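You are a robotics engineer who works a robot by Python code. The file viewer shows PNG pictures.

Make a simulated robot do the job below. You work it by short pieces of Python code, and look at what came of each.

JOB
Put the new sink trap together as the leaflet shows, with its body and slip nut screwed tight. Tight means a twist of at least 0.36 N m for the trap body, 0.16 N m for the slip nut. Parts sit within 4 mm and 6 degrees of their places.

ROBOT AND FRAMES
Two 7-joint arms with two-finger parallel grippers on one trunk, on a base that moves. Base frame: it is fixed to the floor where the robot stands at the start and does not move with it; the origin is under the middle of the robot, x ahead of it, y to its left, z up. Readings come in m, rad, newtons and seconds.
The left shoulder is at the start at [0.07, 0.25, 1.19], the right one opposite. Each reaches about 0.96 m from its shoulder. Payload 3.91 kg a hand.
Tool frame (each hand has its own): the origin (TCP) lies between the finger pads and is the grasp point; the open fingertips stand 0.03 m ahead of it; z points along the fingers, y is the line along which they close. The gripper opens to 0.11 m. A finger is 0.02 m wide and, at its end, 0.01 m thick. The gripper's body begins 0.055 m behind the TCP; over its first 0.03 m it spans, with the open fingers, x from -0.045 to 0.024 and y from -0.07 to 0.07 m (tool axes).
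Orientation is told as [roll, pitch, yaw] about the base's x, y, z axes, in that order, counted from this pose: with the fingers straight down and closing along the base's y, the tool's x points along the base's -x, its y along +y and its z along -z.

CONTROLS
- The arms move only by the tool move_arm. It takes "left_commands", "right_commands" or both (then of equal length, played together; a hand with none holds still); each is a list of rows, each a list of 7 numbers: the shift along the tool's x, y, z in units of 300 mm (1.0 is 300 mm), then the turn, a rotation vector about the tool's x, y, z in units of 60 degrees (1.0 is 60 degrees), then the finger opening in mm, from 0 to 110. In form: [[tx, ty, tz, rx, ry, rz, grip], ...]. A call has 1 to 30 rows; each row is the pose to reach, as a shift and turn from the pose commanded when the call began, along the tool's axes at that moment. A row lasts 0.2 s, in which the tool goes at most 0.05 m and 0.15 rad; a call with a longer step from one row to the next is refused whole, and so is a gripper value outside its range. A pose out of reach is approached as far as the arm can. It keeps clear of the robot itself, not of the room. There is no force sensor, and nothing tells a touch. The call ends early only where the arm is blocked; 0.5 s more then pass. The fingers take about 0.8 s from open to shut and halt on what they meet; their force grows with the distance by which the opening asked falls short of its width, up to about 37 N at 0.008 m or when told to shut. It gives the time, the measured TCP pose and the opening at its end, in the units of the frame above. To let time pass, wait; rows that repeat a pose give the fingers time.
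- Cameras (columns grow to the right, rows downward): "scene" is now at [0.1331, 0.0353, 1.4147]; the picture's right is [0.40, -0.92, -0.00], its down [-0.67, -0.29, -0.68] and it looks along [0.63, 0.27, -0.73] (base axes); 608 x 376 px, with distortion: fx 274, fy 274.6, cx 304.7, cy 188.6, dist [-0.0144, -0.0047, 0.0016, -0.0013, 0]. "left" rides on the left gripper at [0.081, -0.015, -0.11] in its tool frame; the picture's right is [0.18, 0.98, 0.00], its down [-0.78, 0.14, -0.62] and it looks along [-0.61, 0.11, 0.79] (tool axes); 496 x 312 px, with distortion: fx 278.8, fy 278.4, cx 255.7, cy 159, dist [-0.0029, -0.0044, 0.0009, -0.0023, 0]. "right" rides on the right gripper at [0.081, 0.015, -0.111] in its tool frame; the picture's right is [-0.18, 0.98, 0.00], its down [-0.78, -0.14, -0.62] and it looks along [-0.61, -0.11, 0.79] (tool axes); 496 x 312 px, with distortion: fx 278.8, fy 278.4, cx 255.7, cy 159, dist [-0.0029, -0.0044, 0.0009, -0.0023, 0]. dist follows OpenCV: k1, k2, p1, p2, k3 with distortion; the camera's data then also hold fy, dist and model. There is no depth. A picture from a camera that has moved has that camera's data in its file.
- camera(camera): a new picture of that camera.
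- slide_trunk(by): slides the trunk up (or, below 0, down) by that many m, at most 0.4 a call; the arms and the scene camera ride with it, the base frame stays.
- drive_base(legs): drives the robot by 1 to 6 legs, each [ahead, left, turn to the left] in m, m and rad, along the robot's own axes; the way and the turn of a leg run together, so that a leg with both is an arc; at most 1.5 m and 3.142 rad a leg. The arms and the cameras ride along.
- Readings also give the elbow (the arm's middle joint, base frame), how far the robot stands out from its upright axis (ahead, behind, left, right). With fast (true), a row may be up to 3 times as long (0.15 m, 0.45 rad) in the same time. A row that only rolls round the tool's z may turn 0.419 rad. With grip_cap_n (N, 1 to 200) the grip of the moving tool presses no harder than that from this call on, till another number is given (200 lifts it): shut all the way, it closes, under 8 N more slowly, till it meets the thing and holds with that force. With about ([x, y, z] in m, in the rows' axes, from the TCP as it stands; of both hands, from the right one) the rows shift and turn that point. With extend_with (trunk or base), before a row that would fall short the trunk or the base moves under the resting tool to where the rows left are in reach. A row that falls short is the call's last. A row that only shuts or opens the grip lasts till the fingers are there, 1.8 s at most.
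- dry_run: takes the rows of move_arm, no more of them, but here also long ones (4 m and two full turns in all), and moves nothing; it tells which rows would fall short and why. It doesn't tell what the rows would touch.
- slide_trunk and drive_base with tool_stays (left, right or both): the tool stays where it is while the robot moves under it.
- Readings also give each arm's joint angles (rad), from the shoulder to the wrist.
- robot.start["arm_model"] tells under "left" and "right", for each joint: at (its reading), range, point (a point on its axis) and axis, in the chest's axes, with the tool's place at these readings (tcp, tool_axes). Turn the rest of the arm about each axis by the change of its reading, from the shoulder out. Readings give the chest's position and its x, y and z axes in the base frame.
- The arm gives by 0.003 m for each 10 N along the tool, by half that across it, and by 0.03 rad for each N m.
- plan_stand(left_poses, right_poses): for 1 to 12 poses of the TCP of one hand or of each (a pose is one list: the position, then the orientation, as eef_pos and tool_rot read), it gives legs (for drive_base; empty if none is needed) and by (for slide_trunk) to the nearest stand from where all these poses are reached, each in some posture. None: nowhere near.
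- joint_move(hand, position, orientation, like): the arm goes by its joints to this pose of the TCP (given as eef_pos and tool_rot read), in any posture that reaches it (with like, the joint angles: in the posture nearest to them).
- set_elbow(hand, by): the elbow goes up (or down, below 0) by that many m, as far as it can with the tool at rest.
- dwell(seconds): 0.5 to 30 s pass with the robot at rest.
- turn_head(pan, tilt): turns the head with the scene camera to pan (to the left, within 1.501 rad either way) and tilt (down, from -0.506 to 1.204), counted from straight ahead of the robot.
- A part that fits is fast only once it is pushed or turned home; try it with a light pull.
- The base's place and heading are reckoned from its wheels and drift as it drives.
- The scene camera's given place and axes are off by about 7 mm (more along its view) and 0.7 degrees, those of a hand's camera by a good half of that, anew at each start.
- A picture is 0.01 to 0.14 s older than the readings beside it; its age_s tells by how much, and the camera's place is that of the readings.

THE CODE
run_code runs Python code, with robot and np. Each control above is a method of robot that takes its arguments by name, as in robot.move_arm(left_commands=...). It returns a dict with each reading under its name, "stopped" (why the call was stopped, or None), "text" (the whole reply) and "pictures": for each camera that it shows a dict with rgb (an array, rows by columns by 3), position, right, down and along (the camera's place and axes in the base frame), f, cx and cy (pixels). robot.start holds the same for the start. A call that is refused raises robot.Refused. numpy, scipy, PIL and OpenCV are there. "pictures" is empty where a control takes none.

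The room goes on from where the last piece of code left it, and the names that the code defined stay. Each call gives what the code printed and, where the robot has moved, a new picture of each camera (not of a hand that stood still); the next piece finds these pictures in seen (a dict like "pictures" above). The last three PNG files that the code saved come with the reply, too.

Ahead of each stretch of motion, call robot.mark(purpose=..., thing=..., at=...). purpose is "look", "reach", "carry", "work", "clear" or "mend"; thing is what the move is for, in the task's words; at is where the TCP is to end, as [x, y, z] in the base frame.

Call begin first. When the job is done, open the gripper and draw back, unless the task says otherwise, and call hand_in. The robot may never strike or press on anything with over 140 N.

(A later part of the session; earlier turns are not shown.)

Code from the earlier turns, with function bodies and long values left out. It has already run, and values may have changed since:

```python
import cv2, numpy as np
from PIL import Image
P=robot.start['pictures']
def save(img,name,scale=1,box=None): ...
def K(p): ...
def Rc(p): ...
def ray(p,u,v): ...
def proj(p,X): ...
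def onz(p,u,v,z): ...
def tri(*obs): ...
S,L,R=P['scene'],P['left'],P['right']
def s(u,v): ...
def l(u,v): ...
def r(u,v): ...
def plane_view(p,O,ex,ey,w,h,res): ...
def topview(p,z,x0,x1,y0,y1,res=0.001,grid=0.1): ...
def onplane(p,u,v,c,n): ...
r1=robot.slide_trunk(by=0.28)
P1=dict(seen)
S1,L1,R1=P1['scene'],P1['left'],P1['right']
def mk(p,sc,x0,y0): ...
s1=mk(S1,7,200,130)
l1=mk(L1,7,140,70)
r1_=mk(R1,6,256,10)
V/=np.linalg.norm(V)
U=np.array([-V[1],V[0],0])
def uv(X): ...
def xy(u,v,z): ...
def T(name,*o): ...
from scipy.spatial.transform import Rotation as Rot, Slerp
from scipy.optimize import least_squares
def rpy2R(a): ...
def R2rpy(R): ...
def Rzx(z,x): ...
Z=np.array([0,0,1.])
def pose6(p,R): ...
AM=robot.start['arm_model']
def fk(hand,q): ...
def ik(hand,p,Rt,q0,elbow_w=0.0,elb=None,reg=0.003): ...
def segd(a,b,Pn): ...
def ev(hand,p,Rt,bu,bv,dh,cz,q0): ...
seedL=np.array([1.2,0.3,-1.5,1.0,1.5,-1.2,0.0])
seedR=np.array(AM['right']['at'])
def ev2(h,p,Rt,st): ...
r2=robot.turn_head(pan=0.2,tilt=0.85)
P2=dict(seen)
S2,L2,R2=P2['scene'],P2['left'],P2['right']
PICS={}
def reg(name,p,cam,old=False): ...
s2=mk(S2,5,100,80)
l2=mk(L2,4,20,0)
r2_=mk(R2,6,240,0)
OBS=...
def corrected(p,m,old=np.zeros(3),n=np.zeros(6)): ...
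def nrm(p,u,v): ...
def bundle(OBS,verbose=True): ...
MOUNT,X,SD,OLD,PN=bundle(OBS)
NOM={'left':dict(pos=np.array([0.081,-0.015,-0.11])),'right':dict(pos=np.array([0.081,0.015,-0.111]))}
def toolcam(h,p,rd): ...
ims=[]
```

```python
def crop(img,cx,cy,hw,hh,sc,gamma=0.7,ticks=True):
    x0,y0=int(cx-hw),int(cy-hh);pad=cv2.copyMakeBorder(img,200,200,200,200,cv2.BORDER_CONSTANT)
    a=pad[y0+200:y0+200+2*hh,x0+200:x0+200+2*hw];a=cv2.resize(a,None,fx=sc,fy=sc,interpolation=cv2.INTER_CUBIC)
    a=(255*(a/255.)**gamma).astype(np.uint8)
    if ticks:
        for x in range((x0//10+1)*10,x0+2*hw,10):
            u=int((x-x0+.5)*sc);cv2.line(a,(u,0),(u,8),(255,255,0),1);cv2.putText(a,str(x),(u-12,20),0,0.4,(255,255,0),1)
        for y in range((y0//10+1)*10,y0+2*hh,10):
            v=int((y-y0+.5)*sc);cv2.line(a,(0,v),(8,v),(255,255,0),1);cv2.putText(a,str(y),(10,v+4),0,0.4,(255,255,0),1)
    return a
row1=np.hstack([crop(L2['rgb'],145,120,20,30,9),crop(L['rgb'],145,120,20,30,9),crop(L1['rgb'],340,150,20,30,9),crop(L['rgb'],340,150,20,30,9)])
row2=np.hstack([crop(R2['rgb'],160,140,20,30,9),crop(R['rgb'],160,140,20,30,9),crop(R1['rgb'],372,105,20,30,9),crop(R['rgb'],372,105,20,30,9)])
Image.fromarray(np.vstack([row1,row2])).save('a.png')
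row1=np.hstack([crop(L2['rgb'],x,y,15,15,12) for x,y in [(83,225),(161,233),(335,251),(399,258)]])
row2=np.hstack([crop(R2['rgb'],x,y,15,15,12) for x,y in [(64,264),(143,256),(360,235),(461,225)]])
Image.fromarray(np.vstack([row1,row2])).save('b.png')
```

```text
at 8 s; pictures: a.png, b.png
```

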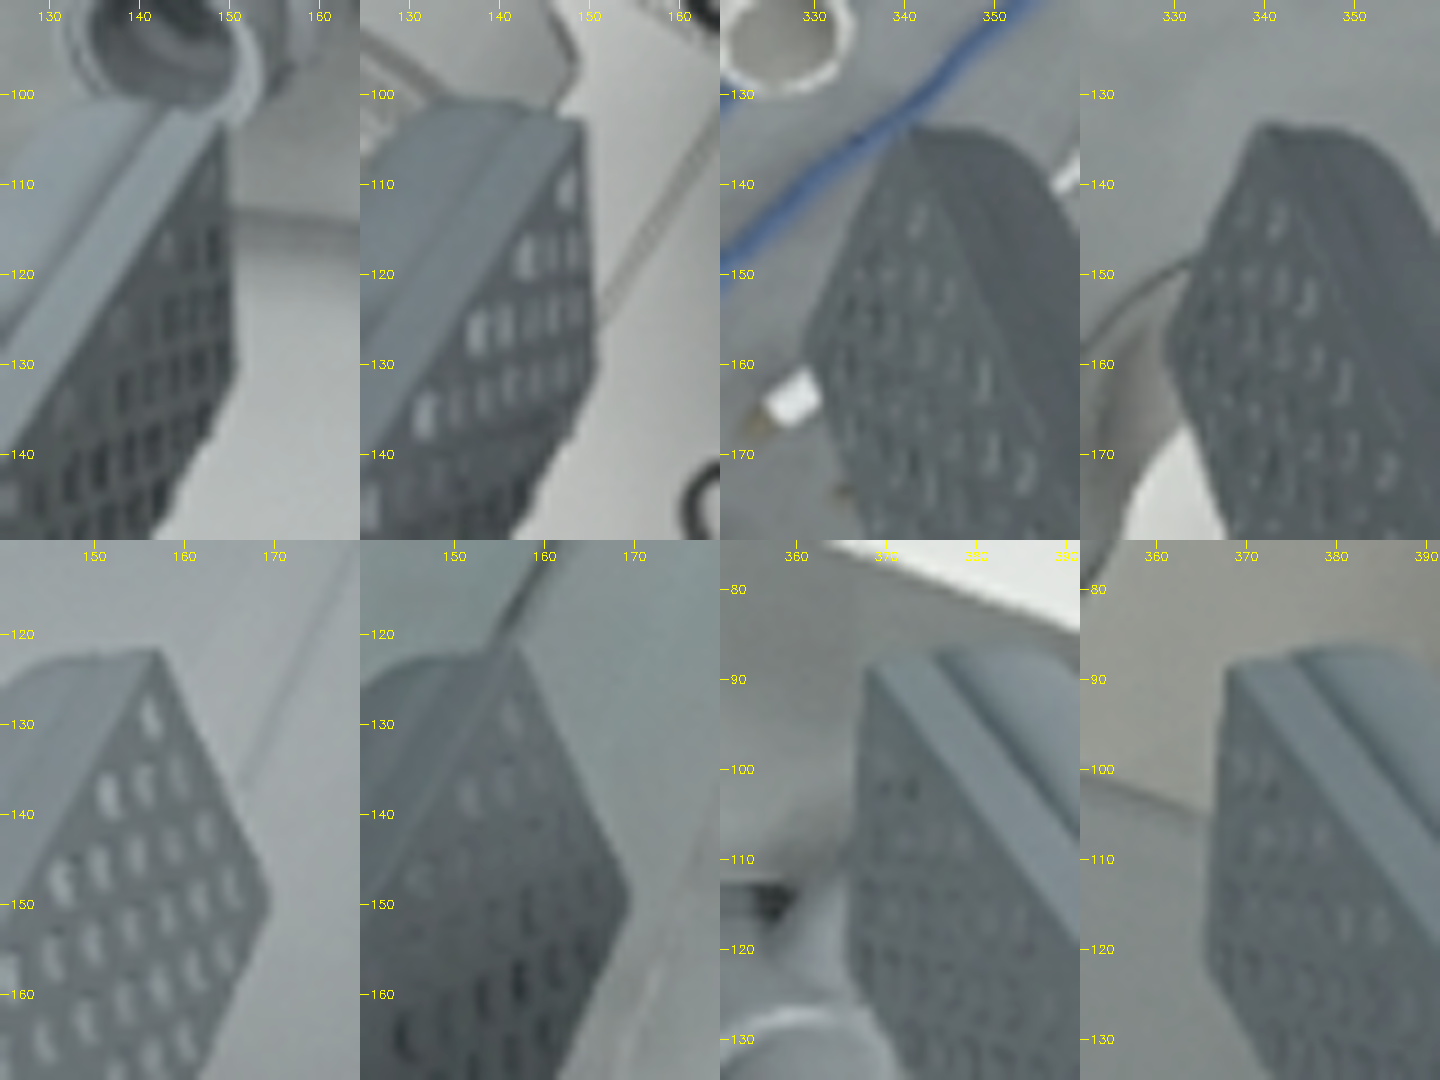

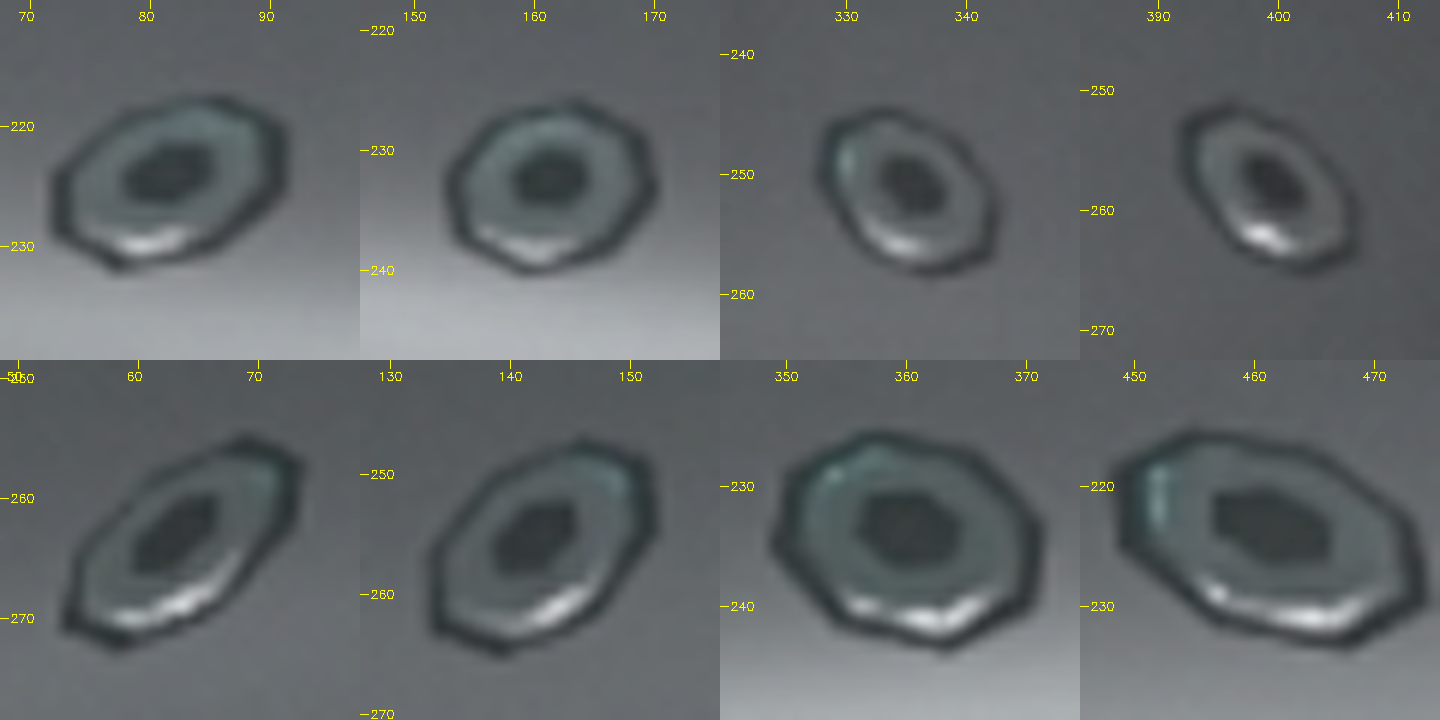

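```python
for h,sg in (('left',-1),('right',1)):
    al=np.array([-0.6058,-sg*0.1100,0.7880]);al/=np.linalg.norm(al);rt=np.array([al[1],-al[0],0]);rt/=np.linalg.norm(rt);dn=np.cross(al,rt)
    NOM[h]=dict(pos=np.array([0.0807,sg*0.0147,-0.1105]),R=np.array([rt,dn,al]).T);print(NOM[h]['R'].T)
TOBS={'left':dict(tips=[(149.3,102.6),(151.0,130.5),(339.4,133.0),(328.8,157.5)],scr=[(81.5,224.0),(161.3,232.4),(335.6,250.9),(399.75,257.75)]),
      'right':dict(tips=[(157.2,121.4),(169.7,149.7),(367.6,88.2),(365.2,121.3)],scr=[(63.2,262.9),(142.1,255.3),(360.2,233.7),(461.5,223.4)])}
TN={h:np.array([nrm(P2[h],*a) for a in TOBS[h]['tips']+TOBS[h]['scr']]) for h in TOBS}
G0=np.array([0.01,0.055,0.03,0.024,-0.06,0.045,0.025]);GS=np.array([0.001,0.0005,0.0007,0.003,0.01,0.02,0.02])
def toolres(m,g):
    w,y,zt_,sx,sz,y1,y2=g
    Xt=np.array([[w,-y,zt_],[-w,-y,zt_],[w,y,zt_],[-w,y,zt_],[sx,-y1,sz],[sx,-y2,sz],[sx,y2,sz],[sx,y1,sz]]);out=[]
    for k,h in enumerate(('left','right')):
        mm=m[k+1];pos=NOM[h]['pos']+NOM[h]['R']@mm[:3];Rn=NOM[h]['R']@Rot.from_rotvec(mm[3:]).as_matrix()
        Xc=(Xt-pos)@Rn;out.append((Xc[:,:2]/Xc[:,2:]-TN[h])*278.6)
    return np.array(out)
from scipy.sparse import lil_matrix
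def bundle(OBS,verbose=True,extra=None):
    names=list(OBS);ids=sorted({o[0]['id'] for v in OBS.values() for o in v});cams=['scene','left','right']
    X0=np.array([tri(*[o[:3] for o in OBS[n]])[0] for n in names])
    ob=[(i,ids.index(o[0]['id']),nrm(*o[:3]),(o[3] if len(o)>3 else 0.4)) for i,n in enumerate(names) for o in OBS[n]]
    I=np.array([o[0] for o in ob]);J=np.array([o[1] for o in ob]);N=np.array([o[2] for o in ob]);SG=np.array([o[3] for o in ob])
    sm=np.array([[.005,.005,.008,.008,.008,.008],[.003,.003,.005,.006,.006,.006],[.003,.003,.005,.006,.006,.006]]);sn=np.array([.0008]*3+[.0012]*3)
    RN=np.array([Rc(PICS[k]) for k in ids]);PP=np.array([PICS[k]['position'] for k in ids]);CI=np.array([cams.index(PICS[k]['cam']) for k in ids]);OL=np.array([PICS[k]['old'] for k in ids])
    def un(x): return x[:18].reshape(3,6),x[18:21],x[21:28],x[28:28+6*len(ids)].reshape(-1,6),x[28+6*len(ids):].reshape(-1,3)
    def f(x):
        m,old,g,n,X=un(x)
        pos=PP+np.einsum('nij,nj->ni',RN,m[CI,:3])+n[:,:3];RR=Rot.from_rotvec(n[:,3:]).as_matrix()@RN@Rot.from_rotvec(m[CI,3:]).as_matrix()
        Rz=Rot.from_euler('z',old[2]).as_matrix();pos[OL]=pos[OL]@Rz.T+[old[0],old[1],0];RR[OL]=Rz@RR[OL]
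        Xc=np.einsum('ni,nij->nj',X[I]-pos[J],RR[J]);e=(Xc[:,:2]/Xc[:,2:]-N)*277/SG[:,None]
        ex_=extra(dict(zip(names,X))) if extra else []
        return np.concatenate([e.ravel(),(m/sm).ravel(),old/0.02,(n/sn).ravel(),toolres(m,g).ravel()/0.35,(g-G0)/GS,ex_])
    so=least_squares(f,np.concatenate([np.zeros(21),G0,np.zeros(6*len(ids)),X0.ravel()]),loss='soft_l1',x_scale=0.001)
    m,old,g,n,X=un(so.x);cov=np.linalg.inv(so.jac.T@so.jac);sd=np.sqrt(np.diag(cov));e=so.fun[:2*len(ob)].reshape(-1,2)*SG[:,None]
    if verbose:
        print('rms px',np.sqrt((e**2).mean()),'old',old,'g',g);print(m);print(sd[:18].reshape(3,6));print(np.round(toolres(m,g).reshape(2,-1),1))
        for k,o in enumerate(ob):
            if np.abs(e[k]).max()>1.0: print('  out',names[o[0]],ids[o[1]],e[k])
    return dict(zip(cams,m)),dict(zip(names,X)),dict(zip(names,un(sd)[4])),old,dict(zip(ids,n))
OBS.pop('tcb');OBS['boxn'].pop(2)
MOUNT,X,SD,OLD,PN=bundle(OBS)
for n in X: print('%-9s'%n,uv(X[n]),np.round(SD[n]*1000,1))
```

```text
[[ 0.1787  0.9839  0.    ]
 [-0.7753  0.1408 -0.6157]
 [-0.6058  0.11    0.788 ]]
[[-0.1787  0.9839  0.    ]
 [-0.7753 -0.1408 -0.6157]
 [-0.6058 -0.11    0.788 ]]
rms px 0.22990256801640538 old [ 0.0018 -0.003   0.01  ] g [ 0.0095  0.0552  0.0298  0.0227 -0.0629  0.0457  0.0251]
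[[ 0.0009  0.0018  0.0086 -0.0056  0.004  -0.0036]
 [ 0.0044 -0.006  -0.0047 -0.002   0.009  -0.0007]
 [-0.0017 -0.0018  0.0114 -0.0027 -0.0068 -0.0076]]
[[0.0018 0.0019 0.002  0.0027 0.0022 0.0018]
 [0.0003 0.0006 0.0016 0.0024 0.0016 0.0012]
 [0.0002 0.0006 0.0015 0.0024 0.0015 0.001 ]]
[[ 0.3 -0.3  0.   0.5 -0.  -0.1 -0.2 -0.  -0.2 -0.1  0.1  0.1  0.1  0.
  -0.1 -0.1]
 [-0.2  0.1  0.1 -0.3  0.1  0.3  0.2 -0.1 -0.   0.3  0.   0.1  0.  -0.1
  -0.1 -0.1]]
  out oring l0 [-1.0955 -0.0096]
red       [0.0484 0.2812 0.8213] [2.1 1.4 3.6]
cup       [0.1277 0.4092 0.8792] [1.9 1.4 2.8]
body      [0.3125 0.4314 0.9169] [2.2 1.4 3. ]
nut       [0.4153 0.3905 0.8372] [2.4 1.4 3.5]
bottle    [0.4313 0.3168 0.9418] [1.9 1.2 2.9]
strainer  [0.6921 0.431  0.8306] [3.8 1.7 5.1]
knob      [0.6884 0.4273 0.8514] [3.6 1.7 5. ]
tube      [0.6127 0.1947 0.9296] [1.8 1.3 2.7]
tail      [0.7321 0.1139 0.9186] [2.7 2.4 3.8]
tailhead  [0.7306 0.1123 0.8494] [2.8 2.5 4.4]
oring     [0.686  0.3125 0.8158] [2.5 1.8 3.5]
boxn      [0.7681 0.3178 0.8758] [3.5 2.3 5.1]
boxf      [0.7703 0.4446 0.8764] [4.3 1.9 5.2]
tl        [0.5316 0.2204 1.0803] [1.5 1.1 2.3]
tr        [0.1108 0.227  1.0814] [1.7 1.1 2.4]
foot      [0.111  0.2678 0.8184] [2.4 1.4 4.4]
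bl        [0.5305 0.0691 0.8154] [2.3 1.8 4. ]
br        [0.1069 0.0765 0.8232] [2.4 1.5 4.9]
above     [0.164  0.1062 0.8779] [1.6 1.4 2.7]
red5      [0.159  0.1743 0.9948] [1.5 1.1 2.2]
red5i     [0.1342 0.203  1.0439] [1.6 1.1 2.4]
or2       [0.4001 0.1685 0.9943] [1.5 1.1 2.2]
or2i      [0.376  0.1991 1.0437] [1.4 1.  2. ]
tcf       [0.0041 0.0095 0.8076] [2.  1.5 5.2]
spout     [0.3179 0.349  0.8618] [2.1 1.4 3.4]
at 8 s; pictures: none, as the robot has not moved
```

```python
zt=0.815
leafpts=np.array([xy(u,0.073+0.151*k,zt+0.266*k) for u in np.linspace(0.109,0.531,43) for k in np.linspace(0,1,20)])
RD=r2
def chest(rd=None,cz=None):
    rd=rd or RD;c=np.array(rd['chest position'],float);Rb=np.array(rd['chest axes'],float).T
    if cz: c[2]=cz
    return c,Rb
def evs(h,p,Rt,cz,q0=None,dirs=((0.15,0.2),(0,0.3),(0.3,0))):
    c,Rb=chest(cz=cz);pl=Rb.T@(p-c);sh=np.array(AM[h]['point'][1]);w=pl-0.19*(Rb.T@Rt)[:,2];out=[]
    for dy,dz in dirs:
        best=None
        for j7 in ((-2,0,2) if q0 is None else (q0[6],)):
            q=(seedL if h=='left' else seedR).copy() if q0 is None else np.array(q0,float);q[6]=j7
            o=ik(h,pl,Rb.T@Rt,q,0.02,(sh+w)/2+np.array([0,dy*np.sign(sh[1]),dz]))
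            if best is None or o[1]+o[2]<best[1]+best[2]-1e-3: best=o
        q,e,er,pts=best;pw=pts@Rb.T+c;out.append((segd(pw[3],pw[5],leafpts),e+er,q))
    return np.linalg.norm(w-sh),out
A=(0.058,0.36)
keys=[('cup0','left',xy(0.128,0.409,zt+0.078),Rzx(-Z,-V)),('oring','left',xy(0.686,0.3125,zt+0.031),Rzx(-Z,-U)),('strainer','left',xy(0.69,0.429,zt+0.05),Rzx(-Z,-U)),
('asm low','left',xy(*A,zt+0.072),Rzx(-Z,-V)),('body','left',xy(0.3125,0.431,zt+0.11),Rzx(-Z,-U)),('nut','left',xy(0.415,0.39,zt+0.035),Rzx(-Z,V)),
('tail','left',xy(0.732,0.113,zt+0.05),Rzx(V+0.6*U,Z)),('tailins','left',xy(*A,zt+0.18),Rzx(V+0.25*U,-Z)),
('hold','right',xy(A[0]-0.012,A[1],zt+0.022),Rzx(U,Z)),('red','right',xy(0.048,0.281,zt+0.031),Rzx(-Z,-V))]
for cz in (1.27,1.20):
    print(cz)
    for n,h,p,Rt in keys:
        d,o=evs(h,p,Rt,cz);print('  %-9s d=%.3f'%(n,d),'clear',np.round([a[0] for a in o],3),'err',np.round([a[1] for a in o],3),np.round(o[0][2],2))
```

```text
1.27
  cup0      d=0.721 clear [0.09  0.111 0.048] err [0. 0. 0.] [ 1.48  0.02 -2.04  0.83  1.84 -1.16  0.76]
  oring     d=0.694 clear [0.144 0.144 0.144] err [0.001 0.    0.001] [ 1.63  0.82 -2.55  1.01 -0.91  0.85 -1.67]
  strainer  d=0.787 clear [0.069 0.069 0.069] err [0.036 0.036 0.036] [ 1.31  0.46 -2.53  0.12 -0.52  1.22 -2.  ]
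  asm low   d=0.704 clear [0.078 0.093 0.031] err [0. 0. 0.] [ 1.51 -0.06 -2.1   0.94  1.85 -1.11  0.94]
  body      d=0.699 clear [0.12  0.145 0.075] err [0. 0. 0.] [ 1.57  0.34 -2.07  0.97  1.87 -1.16  2.13]
  nut       d=0.682 clear [0.049 0.069 0.018] err [0. 0. 0.] [ 1.43  0.55 -2.    1.07  1.72 -1.07 -2.65]
  tail      d=0.532 clear [0.168 0.168 0.168] err [0. 0. 0.] [ 0.95  1.34 -2.15  1.72 -0.82 -1.47 -0.47]
  tailins   d=0.611 clear [0.029 0.029 0.036] err [0. 0. 0.] [ 0.88  0.06 -1.43  1.42  2.45  1.54 -1.54]
  hold      d=0.742 clear [0.309 0.31  0.306] err [0.    0.    0.001] [ 0.85  0.31 -1.25  0.66 -0.32  1.24 -2.09]
  red       d=0.605 clear [0.094 0.094 0.094] err [0. 0. 0.] [ 1.47  0.3  -2.06  1.44 -1.61  1.05 -1.95]
1.2
  cup0      d=0.706 clear [0.084 0.106 0.028] err [0. 0. 0.] [ 1.62  0.05 -2.09  0.93  1.94 -1.2   0.79]
  oring     d=0.673 clear [0.148 0.148 0.148] err [0.001 0.001 0.001] [ 1.79  0.88 -2.55  1.12 -1.01  0.95 -1.6 ]
  strainer  d=0.771 clear [0.068 0.062 0.069] err [0.002 0.001 0.003] [ 1.36  0.53 -1.54  0.19  1.62 -1.37  1.21]
  asm low   d=0.689 clear [0.075 0.088 0.016] err [0. 0. 0.] [ 1.66 -0.05 -2.15  1.04  1.97 -1.13  0.95]
  body      d=0.687 clear [0.109 0.136 0.055] err [0. 0. 0.] [ 1.69  0.36 -2.11  1.05  1.94 -1.22  2.14]
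  nut       d=0.662 clear [0.037 0.062 0.001] err [0. 0. 0.] [ 1.57  0.6  -2.03  1.18  1.75 -1.14 -2.61]
  tail      d=0.481 clear [0.168 0.168 0.168] err [0.    0.    0.001] [ 0.89  1.51 -1.93  1.9  -0.85 -1.36 -0.61]
  tailins   d=0.583 clear [0.02  0.021 0.025] err [0. 0. 0.] [ 1.08  0.09 -1.52  1.53  2.65  1.67 -1.55]
  hold      d=0.703 clear [0.331 0.331 0.328] err [0. 0. 0.] [ 0.96  0.46 -1.43  0.95 -0.14  1.08 -2.05]
  red       d=0.582 clear [0.094 0.094 0.094] err [0. 0. 0.] [ 1.6   0.33 -2.06  1.54 -1.52  1.1  -1.94]
at 8 s; pictures: none, as the robot has not moved
```

```python
def cur(rd,h): return np.array(rd[h+'_eef_pos'],float),rpy2R(rd[h+'_tool_rot'])
CMD={h:cur(r2,h) for h in ('left','right')}
GRIP={'left':110.,'right':110.}
def row(h,p,Rt,g,base=None):
    p0,Rb=base or CMD[h]
    return [float(a) for a in list(Rb.T@(p-p0)/0.3)+list(Rot.from_matrix(Rb.T@Rt).as_rotvec()/(np.pi/3))+[g]]
for tgt in ([xy(0.2,0.25,1.40),Rzx(-Z,-V)],[xy(0.128,0.409,1.15),Rzx(-Z,-V)]):
    print(robot.dry_run(left_commands=[row('left',*tgt,110)])['text']);print()
print(robot.dry_run(right_commands=[row('right',xy(0.048,0.281,1.15),Rzx(-Z,-V),110)])['text']);print()
for v in (0.50,0.56,0.62):
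    print(v,robot.plan_stand(left_poses=[pose6(xy(0.35,v,0.9),Rzx(-Z,-V))],right_poses=[pose6(xy(-0.15,v,0.9),Rzx(-Z,-V))])['text'])
```

```text
left hand would fall short: row 1 (row 1: joint 1, 2 at its end (1 is at the shoulder); short by 0.038 m and 0.0 rad; another posture of the arm reaches the last pose; with extend_with the robot looks for a place from which the rows are in reach)

left hand would fall short: row 1 (row 1: joint 1, 2 at its end (1 is at the shoulder); short by 0.246 m and 0.0 rad; another posture of the arm reaches the last pose; with extend_with the robot looks for a place from which the rows are in reach)

every row is in reach

0.5 legs: [[0.375, -0.45, 0.0]]
by: -0.2
0.56 legs: [[0.45, -0.45, 0.0]]
by: -0.2
0.62 legs: [[0.45, -0.45, 0.0]]
by: -0.3
at 8 s; pictures: scene
```

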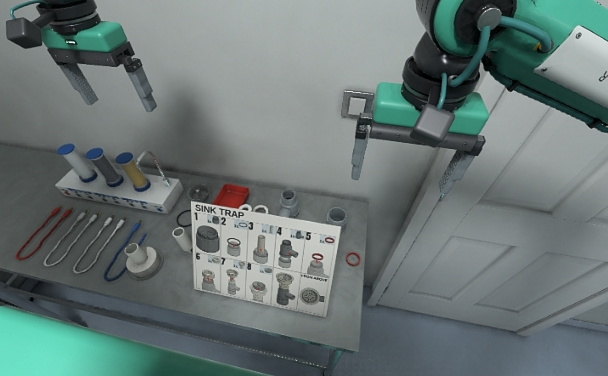

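```python
c,Rb=chest()
qn=np.array(r2['left_joint angles'])
for tp in (xy(0.25,0.28,1.38),xy(0.20,0.33,1.33),xy(0.3,0.2,1.40)):
    d,o=evs('left',tp,Rzx(-Z,-V),None,dirs=((0.15,0.2),(0.05,0.3)))
    for cl,e,q in o:
        path=[fk('left',qn+(q-qn)*t) for t in np.linspace(0,1,11)]
        W=np.array([uv(Rb@a[0]+c) for a in path]);E=np.array([uv(Rb@a[2][3]+c) for a in path]);Wr=np.array([uv(Rb@a[2][5]+c) for a in path])
        print(np.round(q,2),round(e,3));print('  tcp u',W[:,0].round(2));print('      v',W[:,1].round(2));print('      z',W[:,2].round(2));print('  wrist vmax',Wr[:,1].max().round(2),'elbow end',E[-1])
```

```text
[ 2.3   0.38 -2.36  1.66  2.26 -1.15  0.84] 0.0
  tcp u [0.54 0.6  0.62 0.6  0.54 0.46 0.37 0.29 0.24 0.22 0.25]
      v [0.17 0.14 0.13 0.15 0.18 0.21 0.23 0.24 0.25 0.26 0.28]
      z [1.44 1.43 1.38 1.34 1.31 1.3  1.3  1.31 1.33 1.34 1.38]
  wrist vmax 0.29 elbow end [0.4943 0.0387 1.7089]
[ 2.4   0.26 -2.55  1.66  2.47 -1.03  0.7 ] 0.0
  tcp u [0.54 0.6  0.61 0.58 0.5  0.41 0.31 0.24 0.2  0.2  0.25]
      v [0.17 0.14 0.14 0.15 0.18 0.21 0.23 0.23 0.23 0.25 0.28]
      z [1.44 1.42 1.38 1.33 1.3  1.29 1.3  1.31 1.32 1.33 1.38]
  wrist vmax 0.28 elbow end [0.4507 0.0231 1.7458]
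[ 2.11  0.26 -2.28  1.46  2.21 -1.16  0.85] 0.0
  tcp u [0.54 0.6  0.63 0.61 0.55 0.47 0.37 0.28 0.22 0.19 0.2 ]
      v [0.17 0.15 0.14 0.16 0.19 0.23 0.26 0.27 0.28 0.3  0.33]
      z [1.44 1.42 1.37 1.32 1.27 1.25 1.25 1.26 1.27 1.29 1.33]
  wrist vmax 0.33 elbow end [0.4478 0.0912 1.6572]
[ 2.24  0.11 -2.55  1.46  2.51 -1.01  0.68] 0.0
  tcp u [0.54 0.6  0.62 0.58 0.51 0.4  0.3  0.21 0.17 0.16 0.2 ]
      v [0.17 0.15 0.14 0.16 0.2  0.23 0.25 0.25 0.26 0.28 0.33]
      z [1.44 1.41 1.36 1.3  1.26 1.25 1.25 1.26 1.26 1.28 1.33]
  wrist vmax 0.33 elbow end [0.393  0.0726 1.7037]
[ 2.53  0.5  -2.49  1.94  2.3  -1.09  0.84] 0.0
  tcp u [0.54 0.59 0.6  0.57 0.51 0.43 0.35 0.29 0.25 0.26 0.3 ]
      v [0.17 0.14 0.13 0.13 0.16 0.18 0.19 0.19 0.18 0.19 0.2 ]
      z [1.44 1.43 1.39 1.36 1.33 1.33 1.34 1.35 1.36 1.37 1.4 ]
  wrist vmax 0.22 elbow end [ 0.5389 -0.0332  1.7506]
[ 2.56  0.46 -2.55  1.94  2.35 -1.05  0.8 ] 0.001
  tcp u [0.54 0.59 0.6  0.57 0.5  0.42 0.33 0.27 0.24 0.25 0.3 ]
      v [0.17 0.14 0.13 0.14 0.16 0.18 0.19 0.18 0.18 0.18 0.2 ]
      z [1.44 1.43 1.39 1.35 1.33 1.33 1.34 1.35 1.36 1.37 1.4 ]
  wrist vmax 0.22 elbow end [ 0.5249 -0.0382  1.7629]
at 8 s; pictures: none, as the robot has not moved
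```

```python
tp=xy(0.22,0.30,1.33)
robot.mark(purpose="reach",thing="trap cup",at=list(xy(0.22,0.30,1.18)))
r3=robot.drive_base(legs=[[0.032,0,0]]); RD=r3
print(r3['stopped'],uv([*r3['robot x, y, heading'][:2],0]),r3['robot x, y, heading'])
d,o=evs('left',tp,Rzx(-Z,-V),None,dirs=((0.10,0.25),));q=o[0][2];print(q)
r3=robot.joint_move(hand='left',position=[float(a) for a in tp],orientation=[float(a) for a in R2rpy(Rzx(-Z,-V))],like=[float(a) for a in q])
print(r3['text'])
r3=robot.slide_trunk(by=-0.15); RD=r3
print(r3['text'])
```

```text
None [ 0.1032 -0.283   0.    ] [0.0886, 0.3198, -0.493]
[ 2.3502  0.2036 -2.5456  1.7219  2.4314 -0.9168  0.7931]
clock: 16.0
left_eef_pos: [0.6544, 0.1366, 1.3305]
left_tool_rot: [-0.001, -0.001, -0.51]
left_grip_width: 0.11
left_joint angles: [2.217, 0.361, -2.316, 1.73, 2.161, -1.077, 0.972]
left_elbow: [0.6008, 0.4691, 1.6855]
right_eef_pos: [0.4279, 0.0662, 1.4334]
right_tool_rot: [-0.002, 0.004, -0.494]
right_grip_width: 0.11
right_joint angles: [1.644, 0.457, -1.192, 2.087, -1.302, 1.892, -1.456]
right_elbow: [0.2755, -0.2476, 1.5048]
trunk travel left (down, up): [-0.904, 0.036]
robot x, y, heading: [0.0882, 0.32, -0.493]
stands out: [0.642, 0.29, 0.459, 0.486]
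chest position: [0.0914, 0.3152, 1.4697]
chest axes: [[0.88, -0.4749, -0.0041], [0.4749, 0.88, 0.0], [0.0036, -0.0019, 1.0]]
head pan, tilt: [0.201, 0.852]
clock: 18.4
left_eef_pos: [0.6544, 0.1378, 1.1806]
left_tool_rot: [-0.001, -0.001, -0.51]
left_grip_width: 0.11
left_joint angles: [2.217, 0.358, -2.321, 1.73, 2.162, -1.07, 0.97]
left_elbow: [0.5993, 0.4704, 1.5387]
right_eef_pos: [0.4263, 0.0656, 1.2829]
right_tool_rot: [-0.002, 0.002, -0.494]
right_grip_width: 0.11
right_joint angles: [1.639, 0.459, -1.196, 2.091, -1.307, 1.888, -1.456]
right_elbow: [0.2765, -0.2501, 1.3517]
trunk travel left (down, up): [-0.754, 0.186]
robot x, y, heading: [0.0882, 0.32, -0.493]
stands out: [0.641, 0.29, 0.458, 0.487]
chest position: [0.0913, 0.3168, 1.3213]
chest axes: [[0.88, -0.4749, -0.0037], [0.4749, 0.88, 0.0], [0.0033, -0.0018, 1.0]]
head pan, tilt: [0.201, 0.852]
at 18 s; pictures: scene, right, left
```

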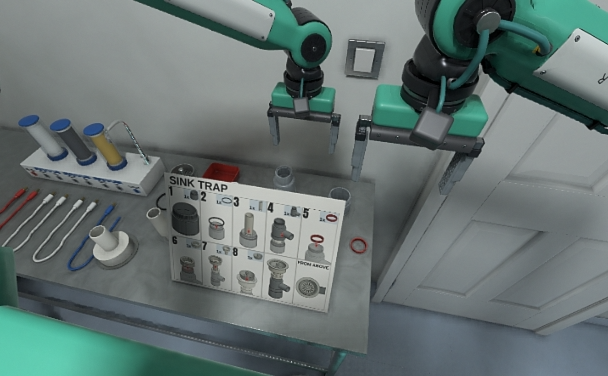

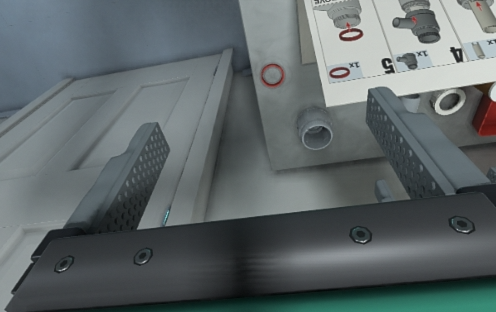

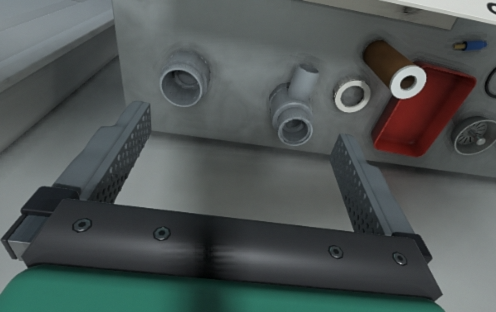

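```python
for n in PICS: PICS[n]['ep']=0 if PICS[n]['old'] else 1
NP=[2]
def grab(pics=None):
    pics=pics or seen;NP[0]+=1;out={}
    for c,p in pics.items():
        p=dict(p);reg(c[0]+str(NP[0]),p,c);p['ep']=2;out[c]=p
    return out
P3=grab();S3,L3,R3=P3['scene'],P3['left'],P3['right']
save(L3['rgb'],'a.png',4,(110,0,496,180))
save(R3['rgb'],'b.png',6,(240,0,496,180))
save(S3['rgb'],'c.png',5,(80,110,390,360))
```

```text
at 18 s; pictures: a.png, b.png, c.png
```

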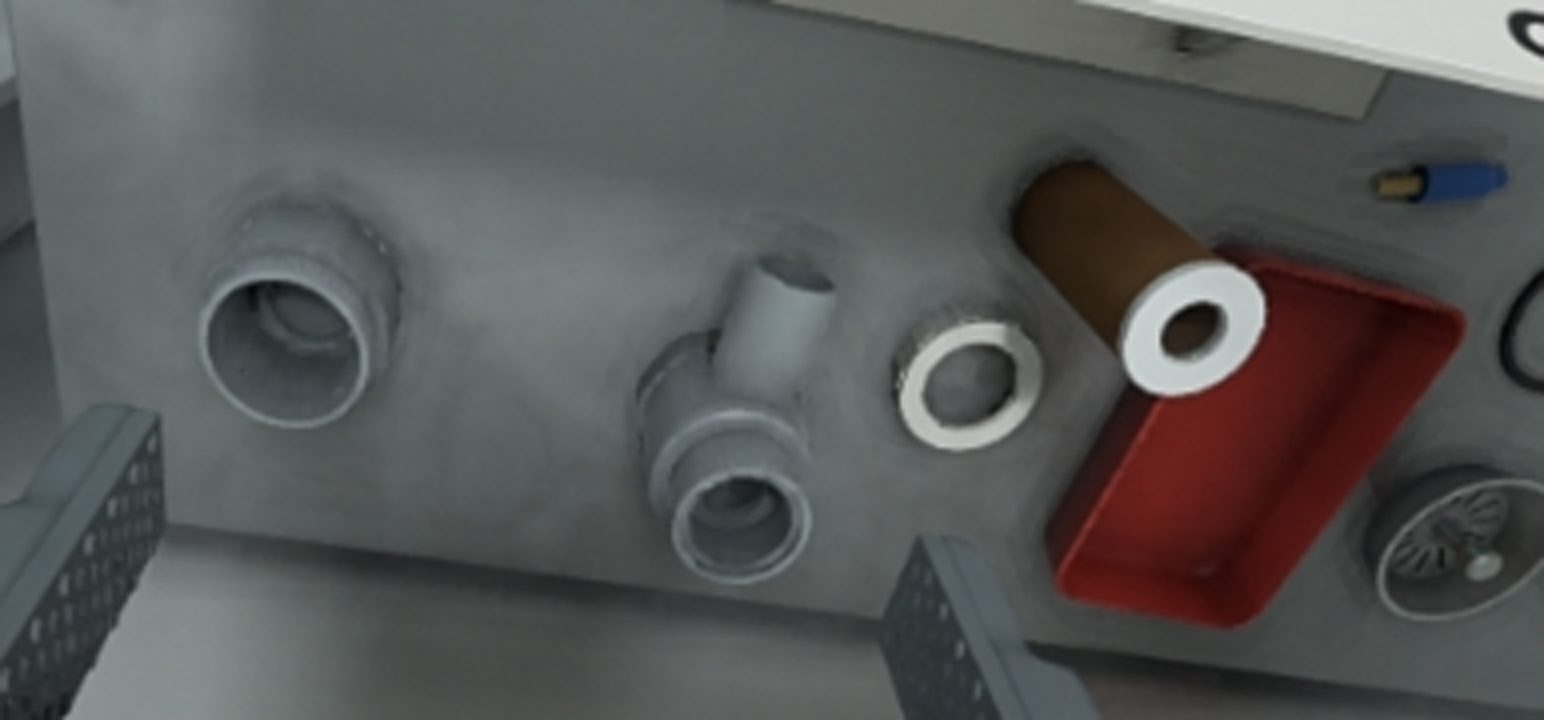

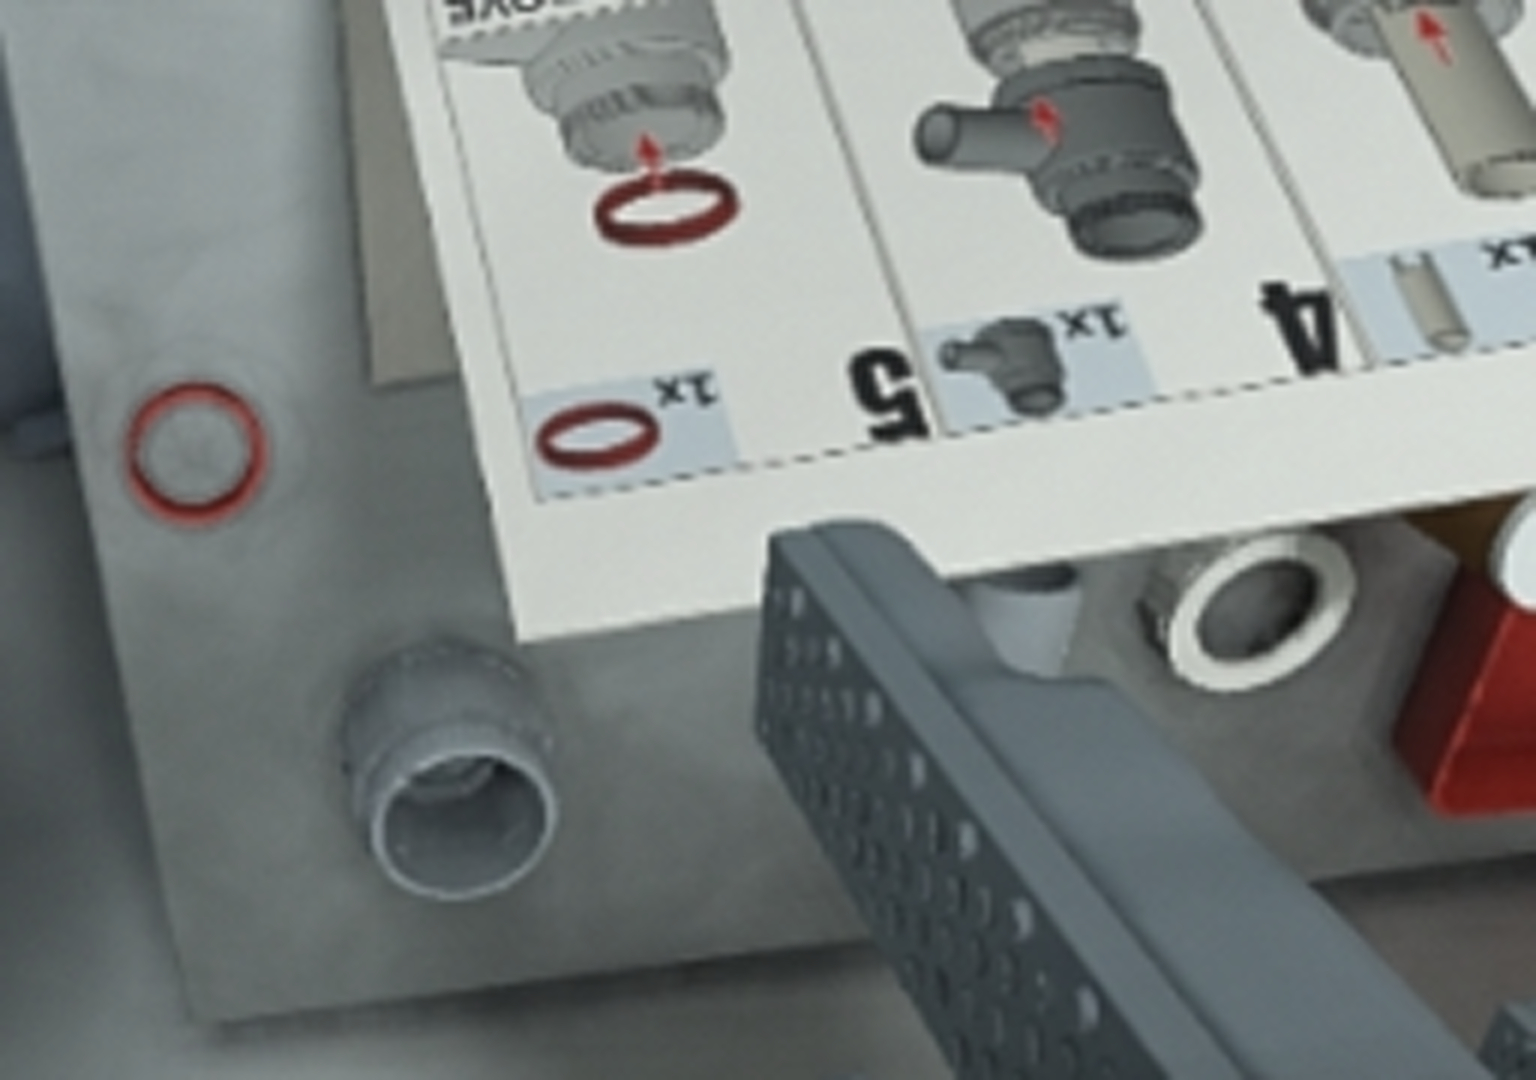

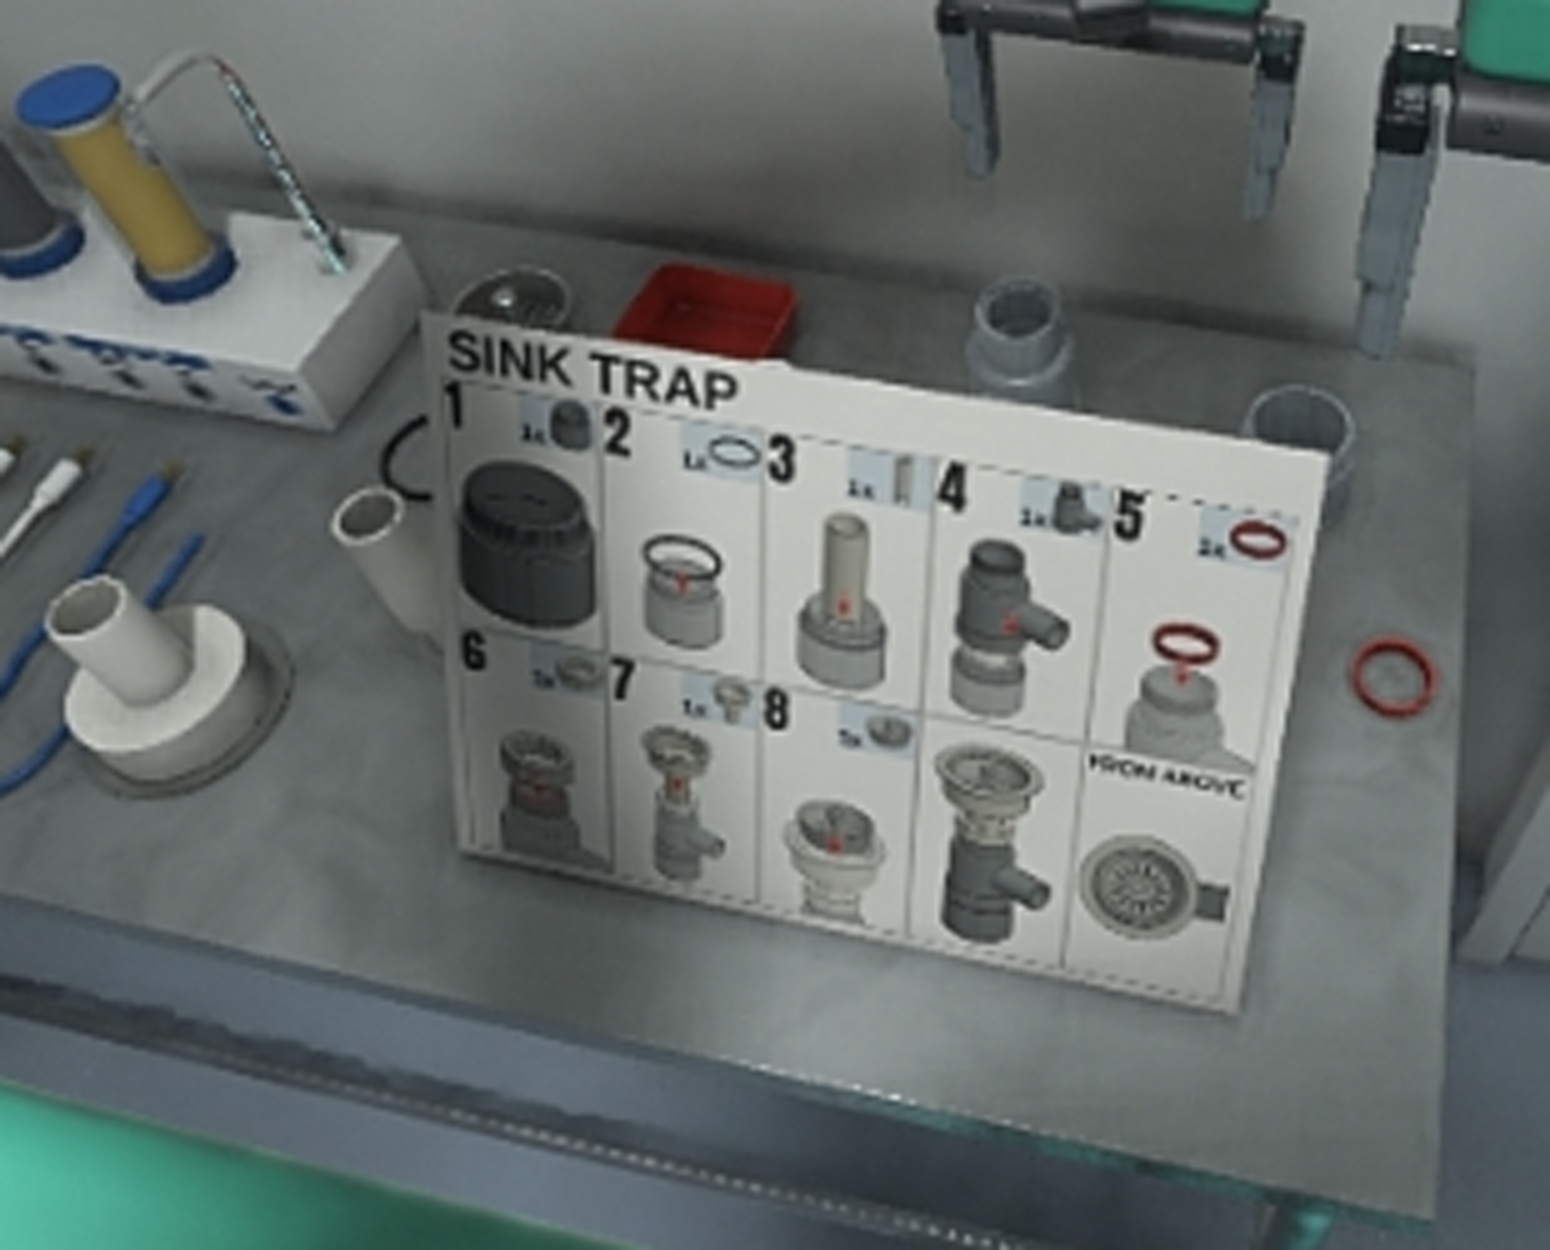

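```python
from scipy.ndimage import map_coordinates, gaussian_filter1d
EPO=np.zeros((3,3))
def fix(p,n=True):
    m=MOUNT[p['cam']];nn=PN.get(p['id'],np.zeros(6)) if n else np.zeros(6);Rn=Rc(p);pos=np.array(p['position'])+Rn@m[:3]+nn[:3];Rn=Rot.from_rotvec(nn[3:]).as_matrix()@Rn@Rot.from_rotvec(m[3:]).as_matrix()
    o=EPO[p['ep']];Rz=Rot.from_euler('z',o[2]).as_matrix();pos=Rz@pos+[o[0],o[1],0];Rn=Rz@Rn
    q=dict(p);q['position']=pos;q['right'],q['down'],q['along']=Rn.T;return q
def bundle(OBS,verbose=True,extra=None):
    global MOUNT,X,SD,EPO,PN,GG
    names=[n for n in OBS if len(OBS[n])>1];ids=sorted({o[0]['id'] for n in names for o in OBS[n]});cams=['scene','left','right']
    X0=np.array([tri(*[(fix(o[0]),o[1],o[2]) for o in OBS[n]])[0] for n in names])
    ob=[(i,ids.index(o[0]['id']),nrm(*o[:3]),(o[3] if len(o)>3 else 0.4)) for i,n in enumerate(names) for o in OBS[n]]
    I=np.array([o[0] for o in ob]);J=np.array([o[1] for o in ob]);N=np.array([o[2] for o in ob]);SG=np.array([o[3] for o in ob])
    sm=np.array([[.005,.005,.008,.008,.008,.008],[.003,.003,.006,.006,.006,.006],[.003,.003,.006,.006,.006,.006]]);sn=np.array([.0008]*3+[.0012]*3)
    RN=np.array([Rc(PICS[k]) for k in ids]);PP=np.array([PICS[k]['position'] for k in ids]);CI=np.array([cams.index(PICS[k]['cam']) for k in ids]);EP=np.array([PICS[k]['ep'] for k in ids])
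    def un(x): return x[:18].reshape(3,6),np.vstack([x[18:24].reshape(2,3),np.zeros(3)]),x[24:31],x[31:31+6*len(ids)].reshape(-1,6),x[31+6*len(ids):].reshape(-1,3)
    def f(x):
        m,ep,g,n,X=un(x)
        pos=PP+np.einsum('nij,nj->ni',RN,m[CI,:3])+n[:,:3];RR=Rot.from_rotvec(n[:,3:]).as_matrix()@RN@Rot.from_rotvec(m[CI,3:]).as_matrix()
        Rz=Rot.from_rotvec(ep[EP,2:]*Z).as_matrix();pos=np.einsum('nij,nj->ni',Rz,pos)+ep[EP]*[1,1,0];RR=Rz@RR
        Xc=np.einsum('ni,nij->nj',X[I]-pos[J],RR[J]);e=(Xc[:,:2]/Xc[:,2:]-N)*277/SG[:,None]
        ex_=extra(dict(zip(names,X))) if extra else []
        return np.concatenate([e.ravel(),(m/sm).ravel(),ep[0]/0.02,ep[1]/0.005,(n/sn).ravel(),toolres(m,g).ravel()/0.35,(g-G0)/GS,ex_])
    x0=np.concatenate([np.array([MOUNT[c] for c in cams]).ravel(),EPO[:2].ravel(),G0,np.zeros(6*len(ids)),X0.ravel()])
    so=least_squares(f,x0,loss='soft_l1',x_scale=0.001,max_nfev=40)
    m,EPO,GG,n,X_=un(so.x);cov=np.linalg.inv(so.jac.T@so.jac);sd=np.sqrt(np.diag(cov));e=so.fun[:2*len(ob)].reshape(-1,2)*SG[:,None]
    if verbose:
        print('rms px',np.sqrt((e**2).mean()),'ep',EPO[:2].ravel(),'g',GG);print(m);print(sd[:18].reshape(3,6))
        for k,o in enumerate(ob):
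            if np.abs(e[k]).max()>1.0: print('  out',names[o[0]],ids[o[1]],e[k])
    MOUNT=dict(zip(cams,m));X=dict(zip(names,X_));SD=dict(zip(names,un(sd)[4]));PN=dict(zip(ids,n))
def chan(im,ch):
    im=im.astype(float)
    return im.mean(2) if ch=='g' else im[...,0]-(im[...,1]+im[...,2])/2
def circ(q,c,r,kind='ridge',w=0.003,ch='g',ang=(0,360),n=Z,it=3,fixr=False,ret=False):
    "q: corrected picture. kind: ridge, valley, out+ (brighter outside), out- (darker outside). Angles from base +x."
    G=chan(q['rgb'],ch);c=np.array(c,float);n=np.array(n,float);e1=np.array([1,0,0.])-n*n[0];e1/=np.linalg.norm(e1);e2=np.cross(n,e1)
    angs=ang if isinstance(ang[0],(tuple,list)) else [ang]
    a=np.radians(np.concatenate([np.arange(a0,a1,4.) for a0,a1 in angs]));D=np.cos(a)[:,None]*e1+np.sin(a)[:,None]*e2
    for k in range(it):
        t=np.linspace(-w,w,41);Xs=c+(r+t)[None,:,None]*D[:,None,:];px=proj(q,Xs.reshape(-1,3))
        I=map_coordinates(G,[px[:,1],px[:,0]],order=3,mode='nearest').reshape(len(a),-1)
        Sg={'ridge':I,'valley':-I,'out+':np.gradient(I,axis=1),'out-':-np.gradient(I,axis=1)}[kind]
        Sg=gaussian_filter1d(Sg,1.5,axis=1);j=Sg.argmax(1);ok=(j>0)&(j<40);rr=r+t[j];pts=(rr[:,None]*np.c_[np.cos(a),np.sin(a)])[ok]
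        so=least_squares(lambda x:np.linalg.norm(pts-x[:2],axis=1)-(r if fixr else x[2]),[0,0,r],loss='cauchy',f_scale=0.0003)
        p3=c+pts[:,:1]*e1+pts[:,1:]*e2;c=c+so.x[0]*e1+so.x[1]*e2;r=r if fixr else so.x[2];w=max(w*0.7,0.0012)
    res=np.median(np.abs(so.fun))
    return (c,r,res,ok.mean(),p3) if ret else (c,r,res,ok.mean())
def ring3(c,r,n=Z):
    n=np.array(n,float);e1=np.array([1,0,0.])-n*n[0];e1/=np.linalg.norm(e1);e2=np.cross(n,e1);a=np.linspace(0,2*np.pi,73);return np.array(c)+r*(np.cos(a)[:,None]*e1+np.sin(a)[:,None]*e2)
def show(q,c,hw=60,hh=50,sc=6,curves=(),gamma=0.8):
    u,v=proj(q,c)[0];a=crop(q['rgb'],int(u),int(v),hw,hh,sc,gamma);o=np.array([int(u)-hw,int(v)-hh])
    for k,cv_ in enumerate(curves):
        w=(proj(q,cv_)-o+.5)*sc-.5
        for x,y in w[::2]: cv2.circle(a,(int(round(x)),int(round(y))),1,[(255,255,0),(0,255,255),(255,0,255),(0,255,0)][k%4],-1)
    return a
EPO[0]=OLD
l3=mk(L3,4,110,0);r3_=mk(R3,6,240,0);s3=mk(S3,5,80,110)
for n,os_ in {'cup':[l3(285,351),r3_(462,822)],'body':[l3(740,526),s3(1017,308)],'nut':[l3(970,385),r3_(1261,612)],'bottle':[l3(1193,329)],'red':[r3_(196,454),s3(1394,678)],
 'tr':[r3_(518,643),s3(1330,456)],'tl':[s3(421,312)],'foot':[r3_(372,386)],'red5':[r3_(667,208),s3(1185,644)],'red5i':[r3_(598,436),s3(1257,539)],'tube':[s3(368,514)],'tail':[s3(86,607)],'tailhead':[s3(156,679)],
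 'or2':[s3(681,558)],'or2i':[s3(734,453)],'above':[s3(1139,886)],'br':[s3(1240,1015)],'bl':[s3(459,853)],'boxf':[s3(398,236)],'tcf':[s3(1434,1218)],'spout':[l3(796,273)]}.items(): OBS[n]+=os_
OBS['tcb']=[l2(113,388),r2_(192,886),r3_(196,1022),s3(1474,366)]
bundle(OBS)
for n in X: print('%-9s'%n,uv(X[n]),np.round(SD[n]*1000,1))
for p in (R,R1,R2,R3,L2,L3):
    q=fix(p);c,r_,res,ok=circ(q,X['cup'],0.028,'ridge',0.004);print(p['id'],uv(c),r_,res,ok)
```

```text
rms px 0.23872273310540418 ep [ 0.002  -0.0027  0.0106 -0.0003  0.0004  0.0003] g [ 0.0095  0.0552  0.0298  0.0232 -0.0632  0.0454  0.0249]
[[ 0.0005  0.0021  0.0086 -0.0044  0.0041 -0.0045]
 [ 0.0046 -0.006  -0.0048 -0.0023  0.008  -0.0005]
 [-0.0019 -0.002   0.0112 -0.0042 -0.0055 -0.0077]]
[[0.0015 0.0016 0.0019 0.0023 0.0019 0.0016]
 [0.0002 0.0006 0.0017 0.0023 0.0015 0.0011]
 [0.0002 0.0006 0.0015 0.0022 0.0013 0.001 ]]
  out body l2 [-0.1235  1.0312]
  out oring l0 [-1.033   0.0911]
red       [0.0494 0.281  0.8225] [1.6 1.1 3.1]
cup       [0.1282 0.408  0.8812] [1.5 1.1 2.4]
body      [0.3131 0.4308 0.9193] [1.9 1.  2.6]
nut       [0.4155 0.389  0.8397] [1.9 1.1 2.8]
bottle    [0.4315 0.315  0.9445] [1.5 1.1 2.4]
strainer  [0.6911 0.4289 0.8336] [3.5 1.7 4.8]
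knob      [0.6876 0.4254 0.8542] [3.4 1.6 4.7]
tube      [0.6125 0.1939 0.9311] [1.7 1.3 2.5]
tail      [0.7317 0.1132 0.9204] [2.7 2.3 3.6]
tailhead  [0.7303 0.1114 0.8507] [2.8 2.4 4.2]
oring     [0.6854 0.3111 0.8183] [2.2 1.7 3.2]
boxn      [0.767  0.3163 0.8784] [3.3 2.3 4.9]
boxf      [0.7687 0.442  0.8802] [3.7 1.8 4.3]
tl        [0.5317 0.2193 1.0813] [1.5 1.1 2.2]
tr        [0.1114 0.2266 1.0823] [1.4 0.9 2.2]
foot      [0.1114 0.2672 0.8209] [1.9 1.  3.9]
bl        [0.5306 0.0686 0.8165] [2.2 1.7 3.8]
br        [0.107  0.0755 0.8258] [2.  1.3 4.8]
above     [0.1648 0.1062 0.8787] [1.3 1.1 2.5]
red5      [0.1599 0.1741 0.9953] [1.2 0.9 2.1]
red5i     [0.1351 0.2027 1.0446] [1.3 0.9 2.3]
or2       [0.4006 0.1678 0.9954] [1.3 1.  2.1]
or2i      [0.3764 0.1983 1.0447] [1.2 0.9 1.9]
tcf       [0.0043 0.0095 0.811 ] [1.5 1.3 4.4]
spout     [0.3186 0.3473 0.8646] [1.7 1.1 3. ]
tcb       [0.017  0.539  0.8219] [2.4 2.2 3.7]
r0 [0.1291 0.4095 0.8812] 0.031210335672409172 0.00018986396080396262 1.0
r1 [0.1288 0.4084 0.8812] 0.03139166847259056 0.0002048545708553326 1.0
r2 [0.1281 0.4087 0.8812] 0.03129680988086771 0.0002801918099811576 1.0
r3 [0.1279 0.4087 0.8812] 0.031049327306952132 0.0001472629755613214 1.0
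l2 [0.1261 0.4096 0.8812] 0.03114223731491631 0.00028898363896063053 1.0
l3 [0.1275 0.4089 0.8812] 0.031075023920904037 0.00010046155548476543 1.0
at 18 s; pictures: none, as the robot has not moved
```

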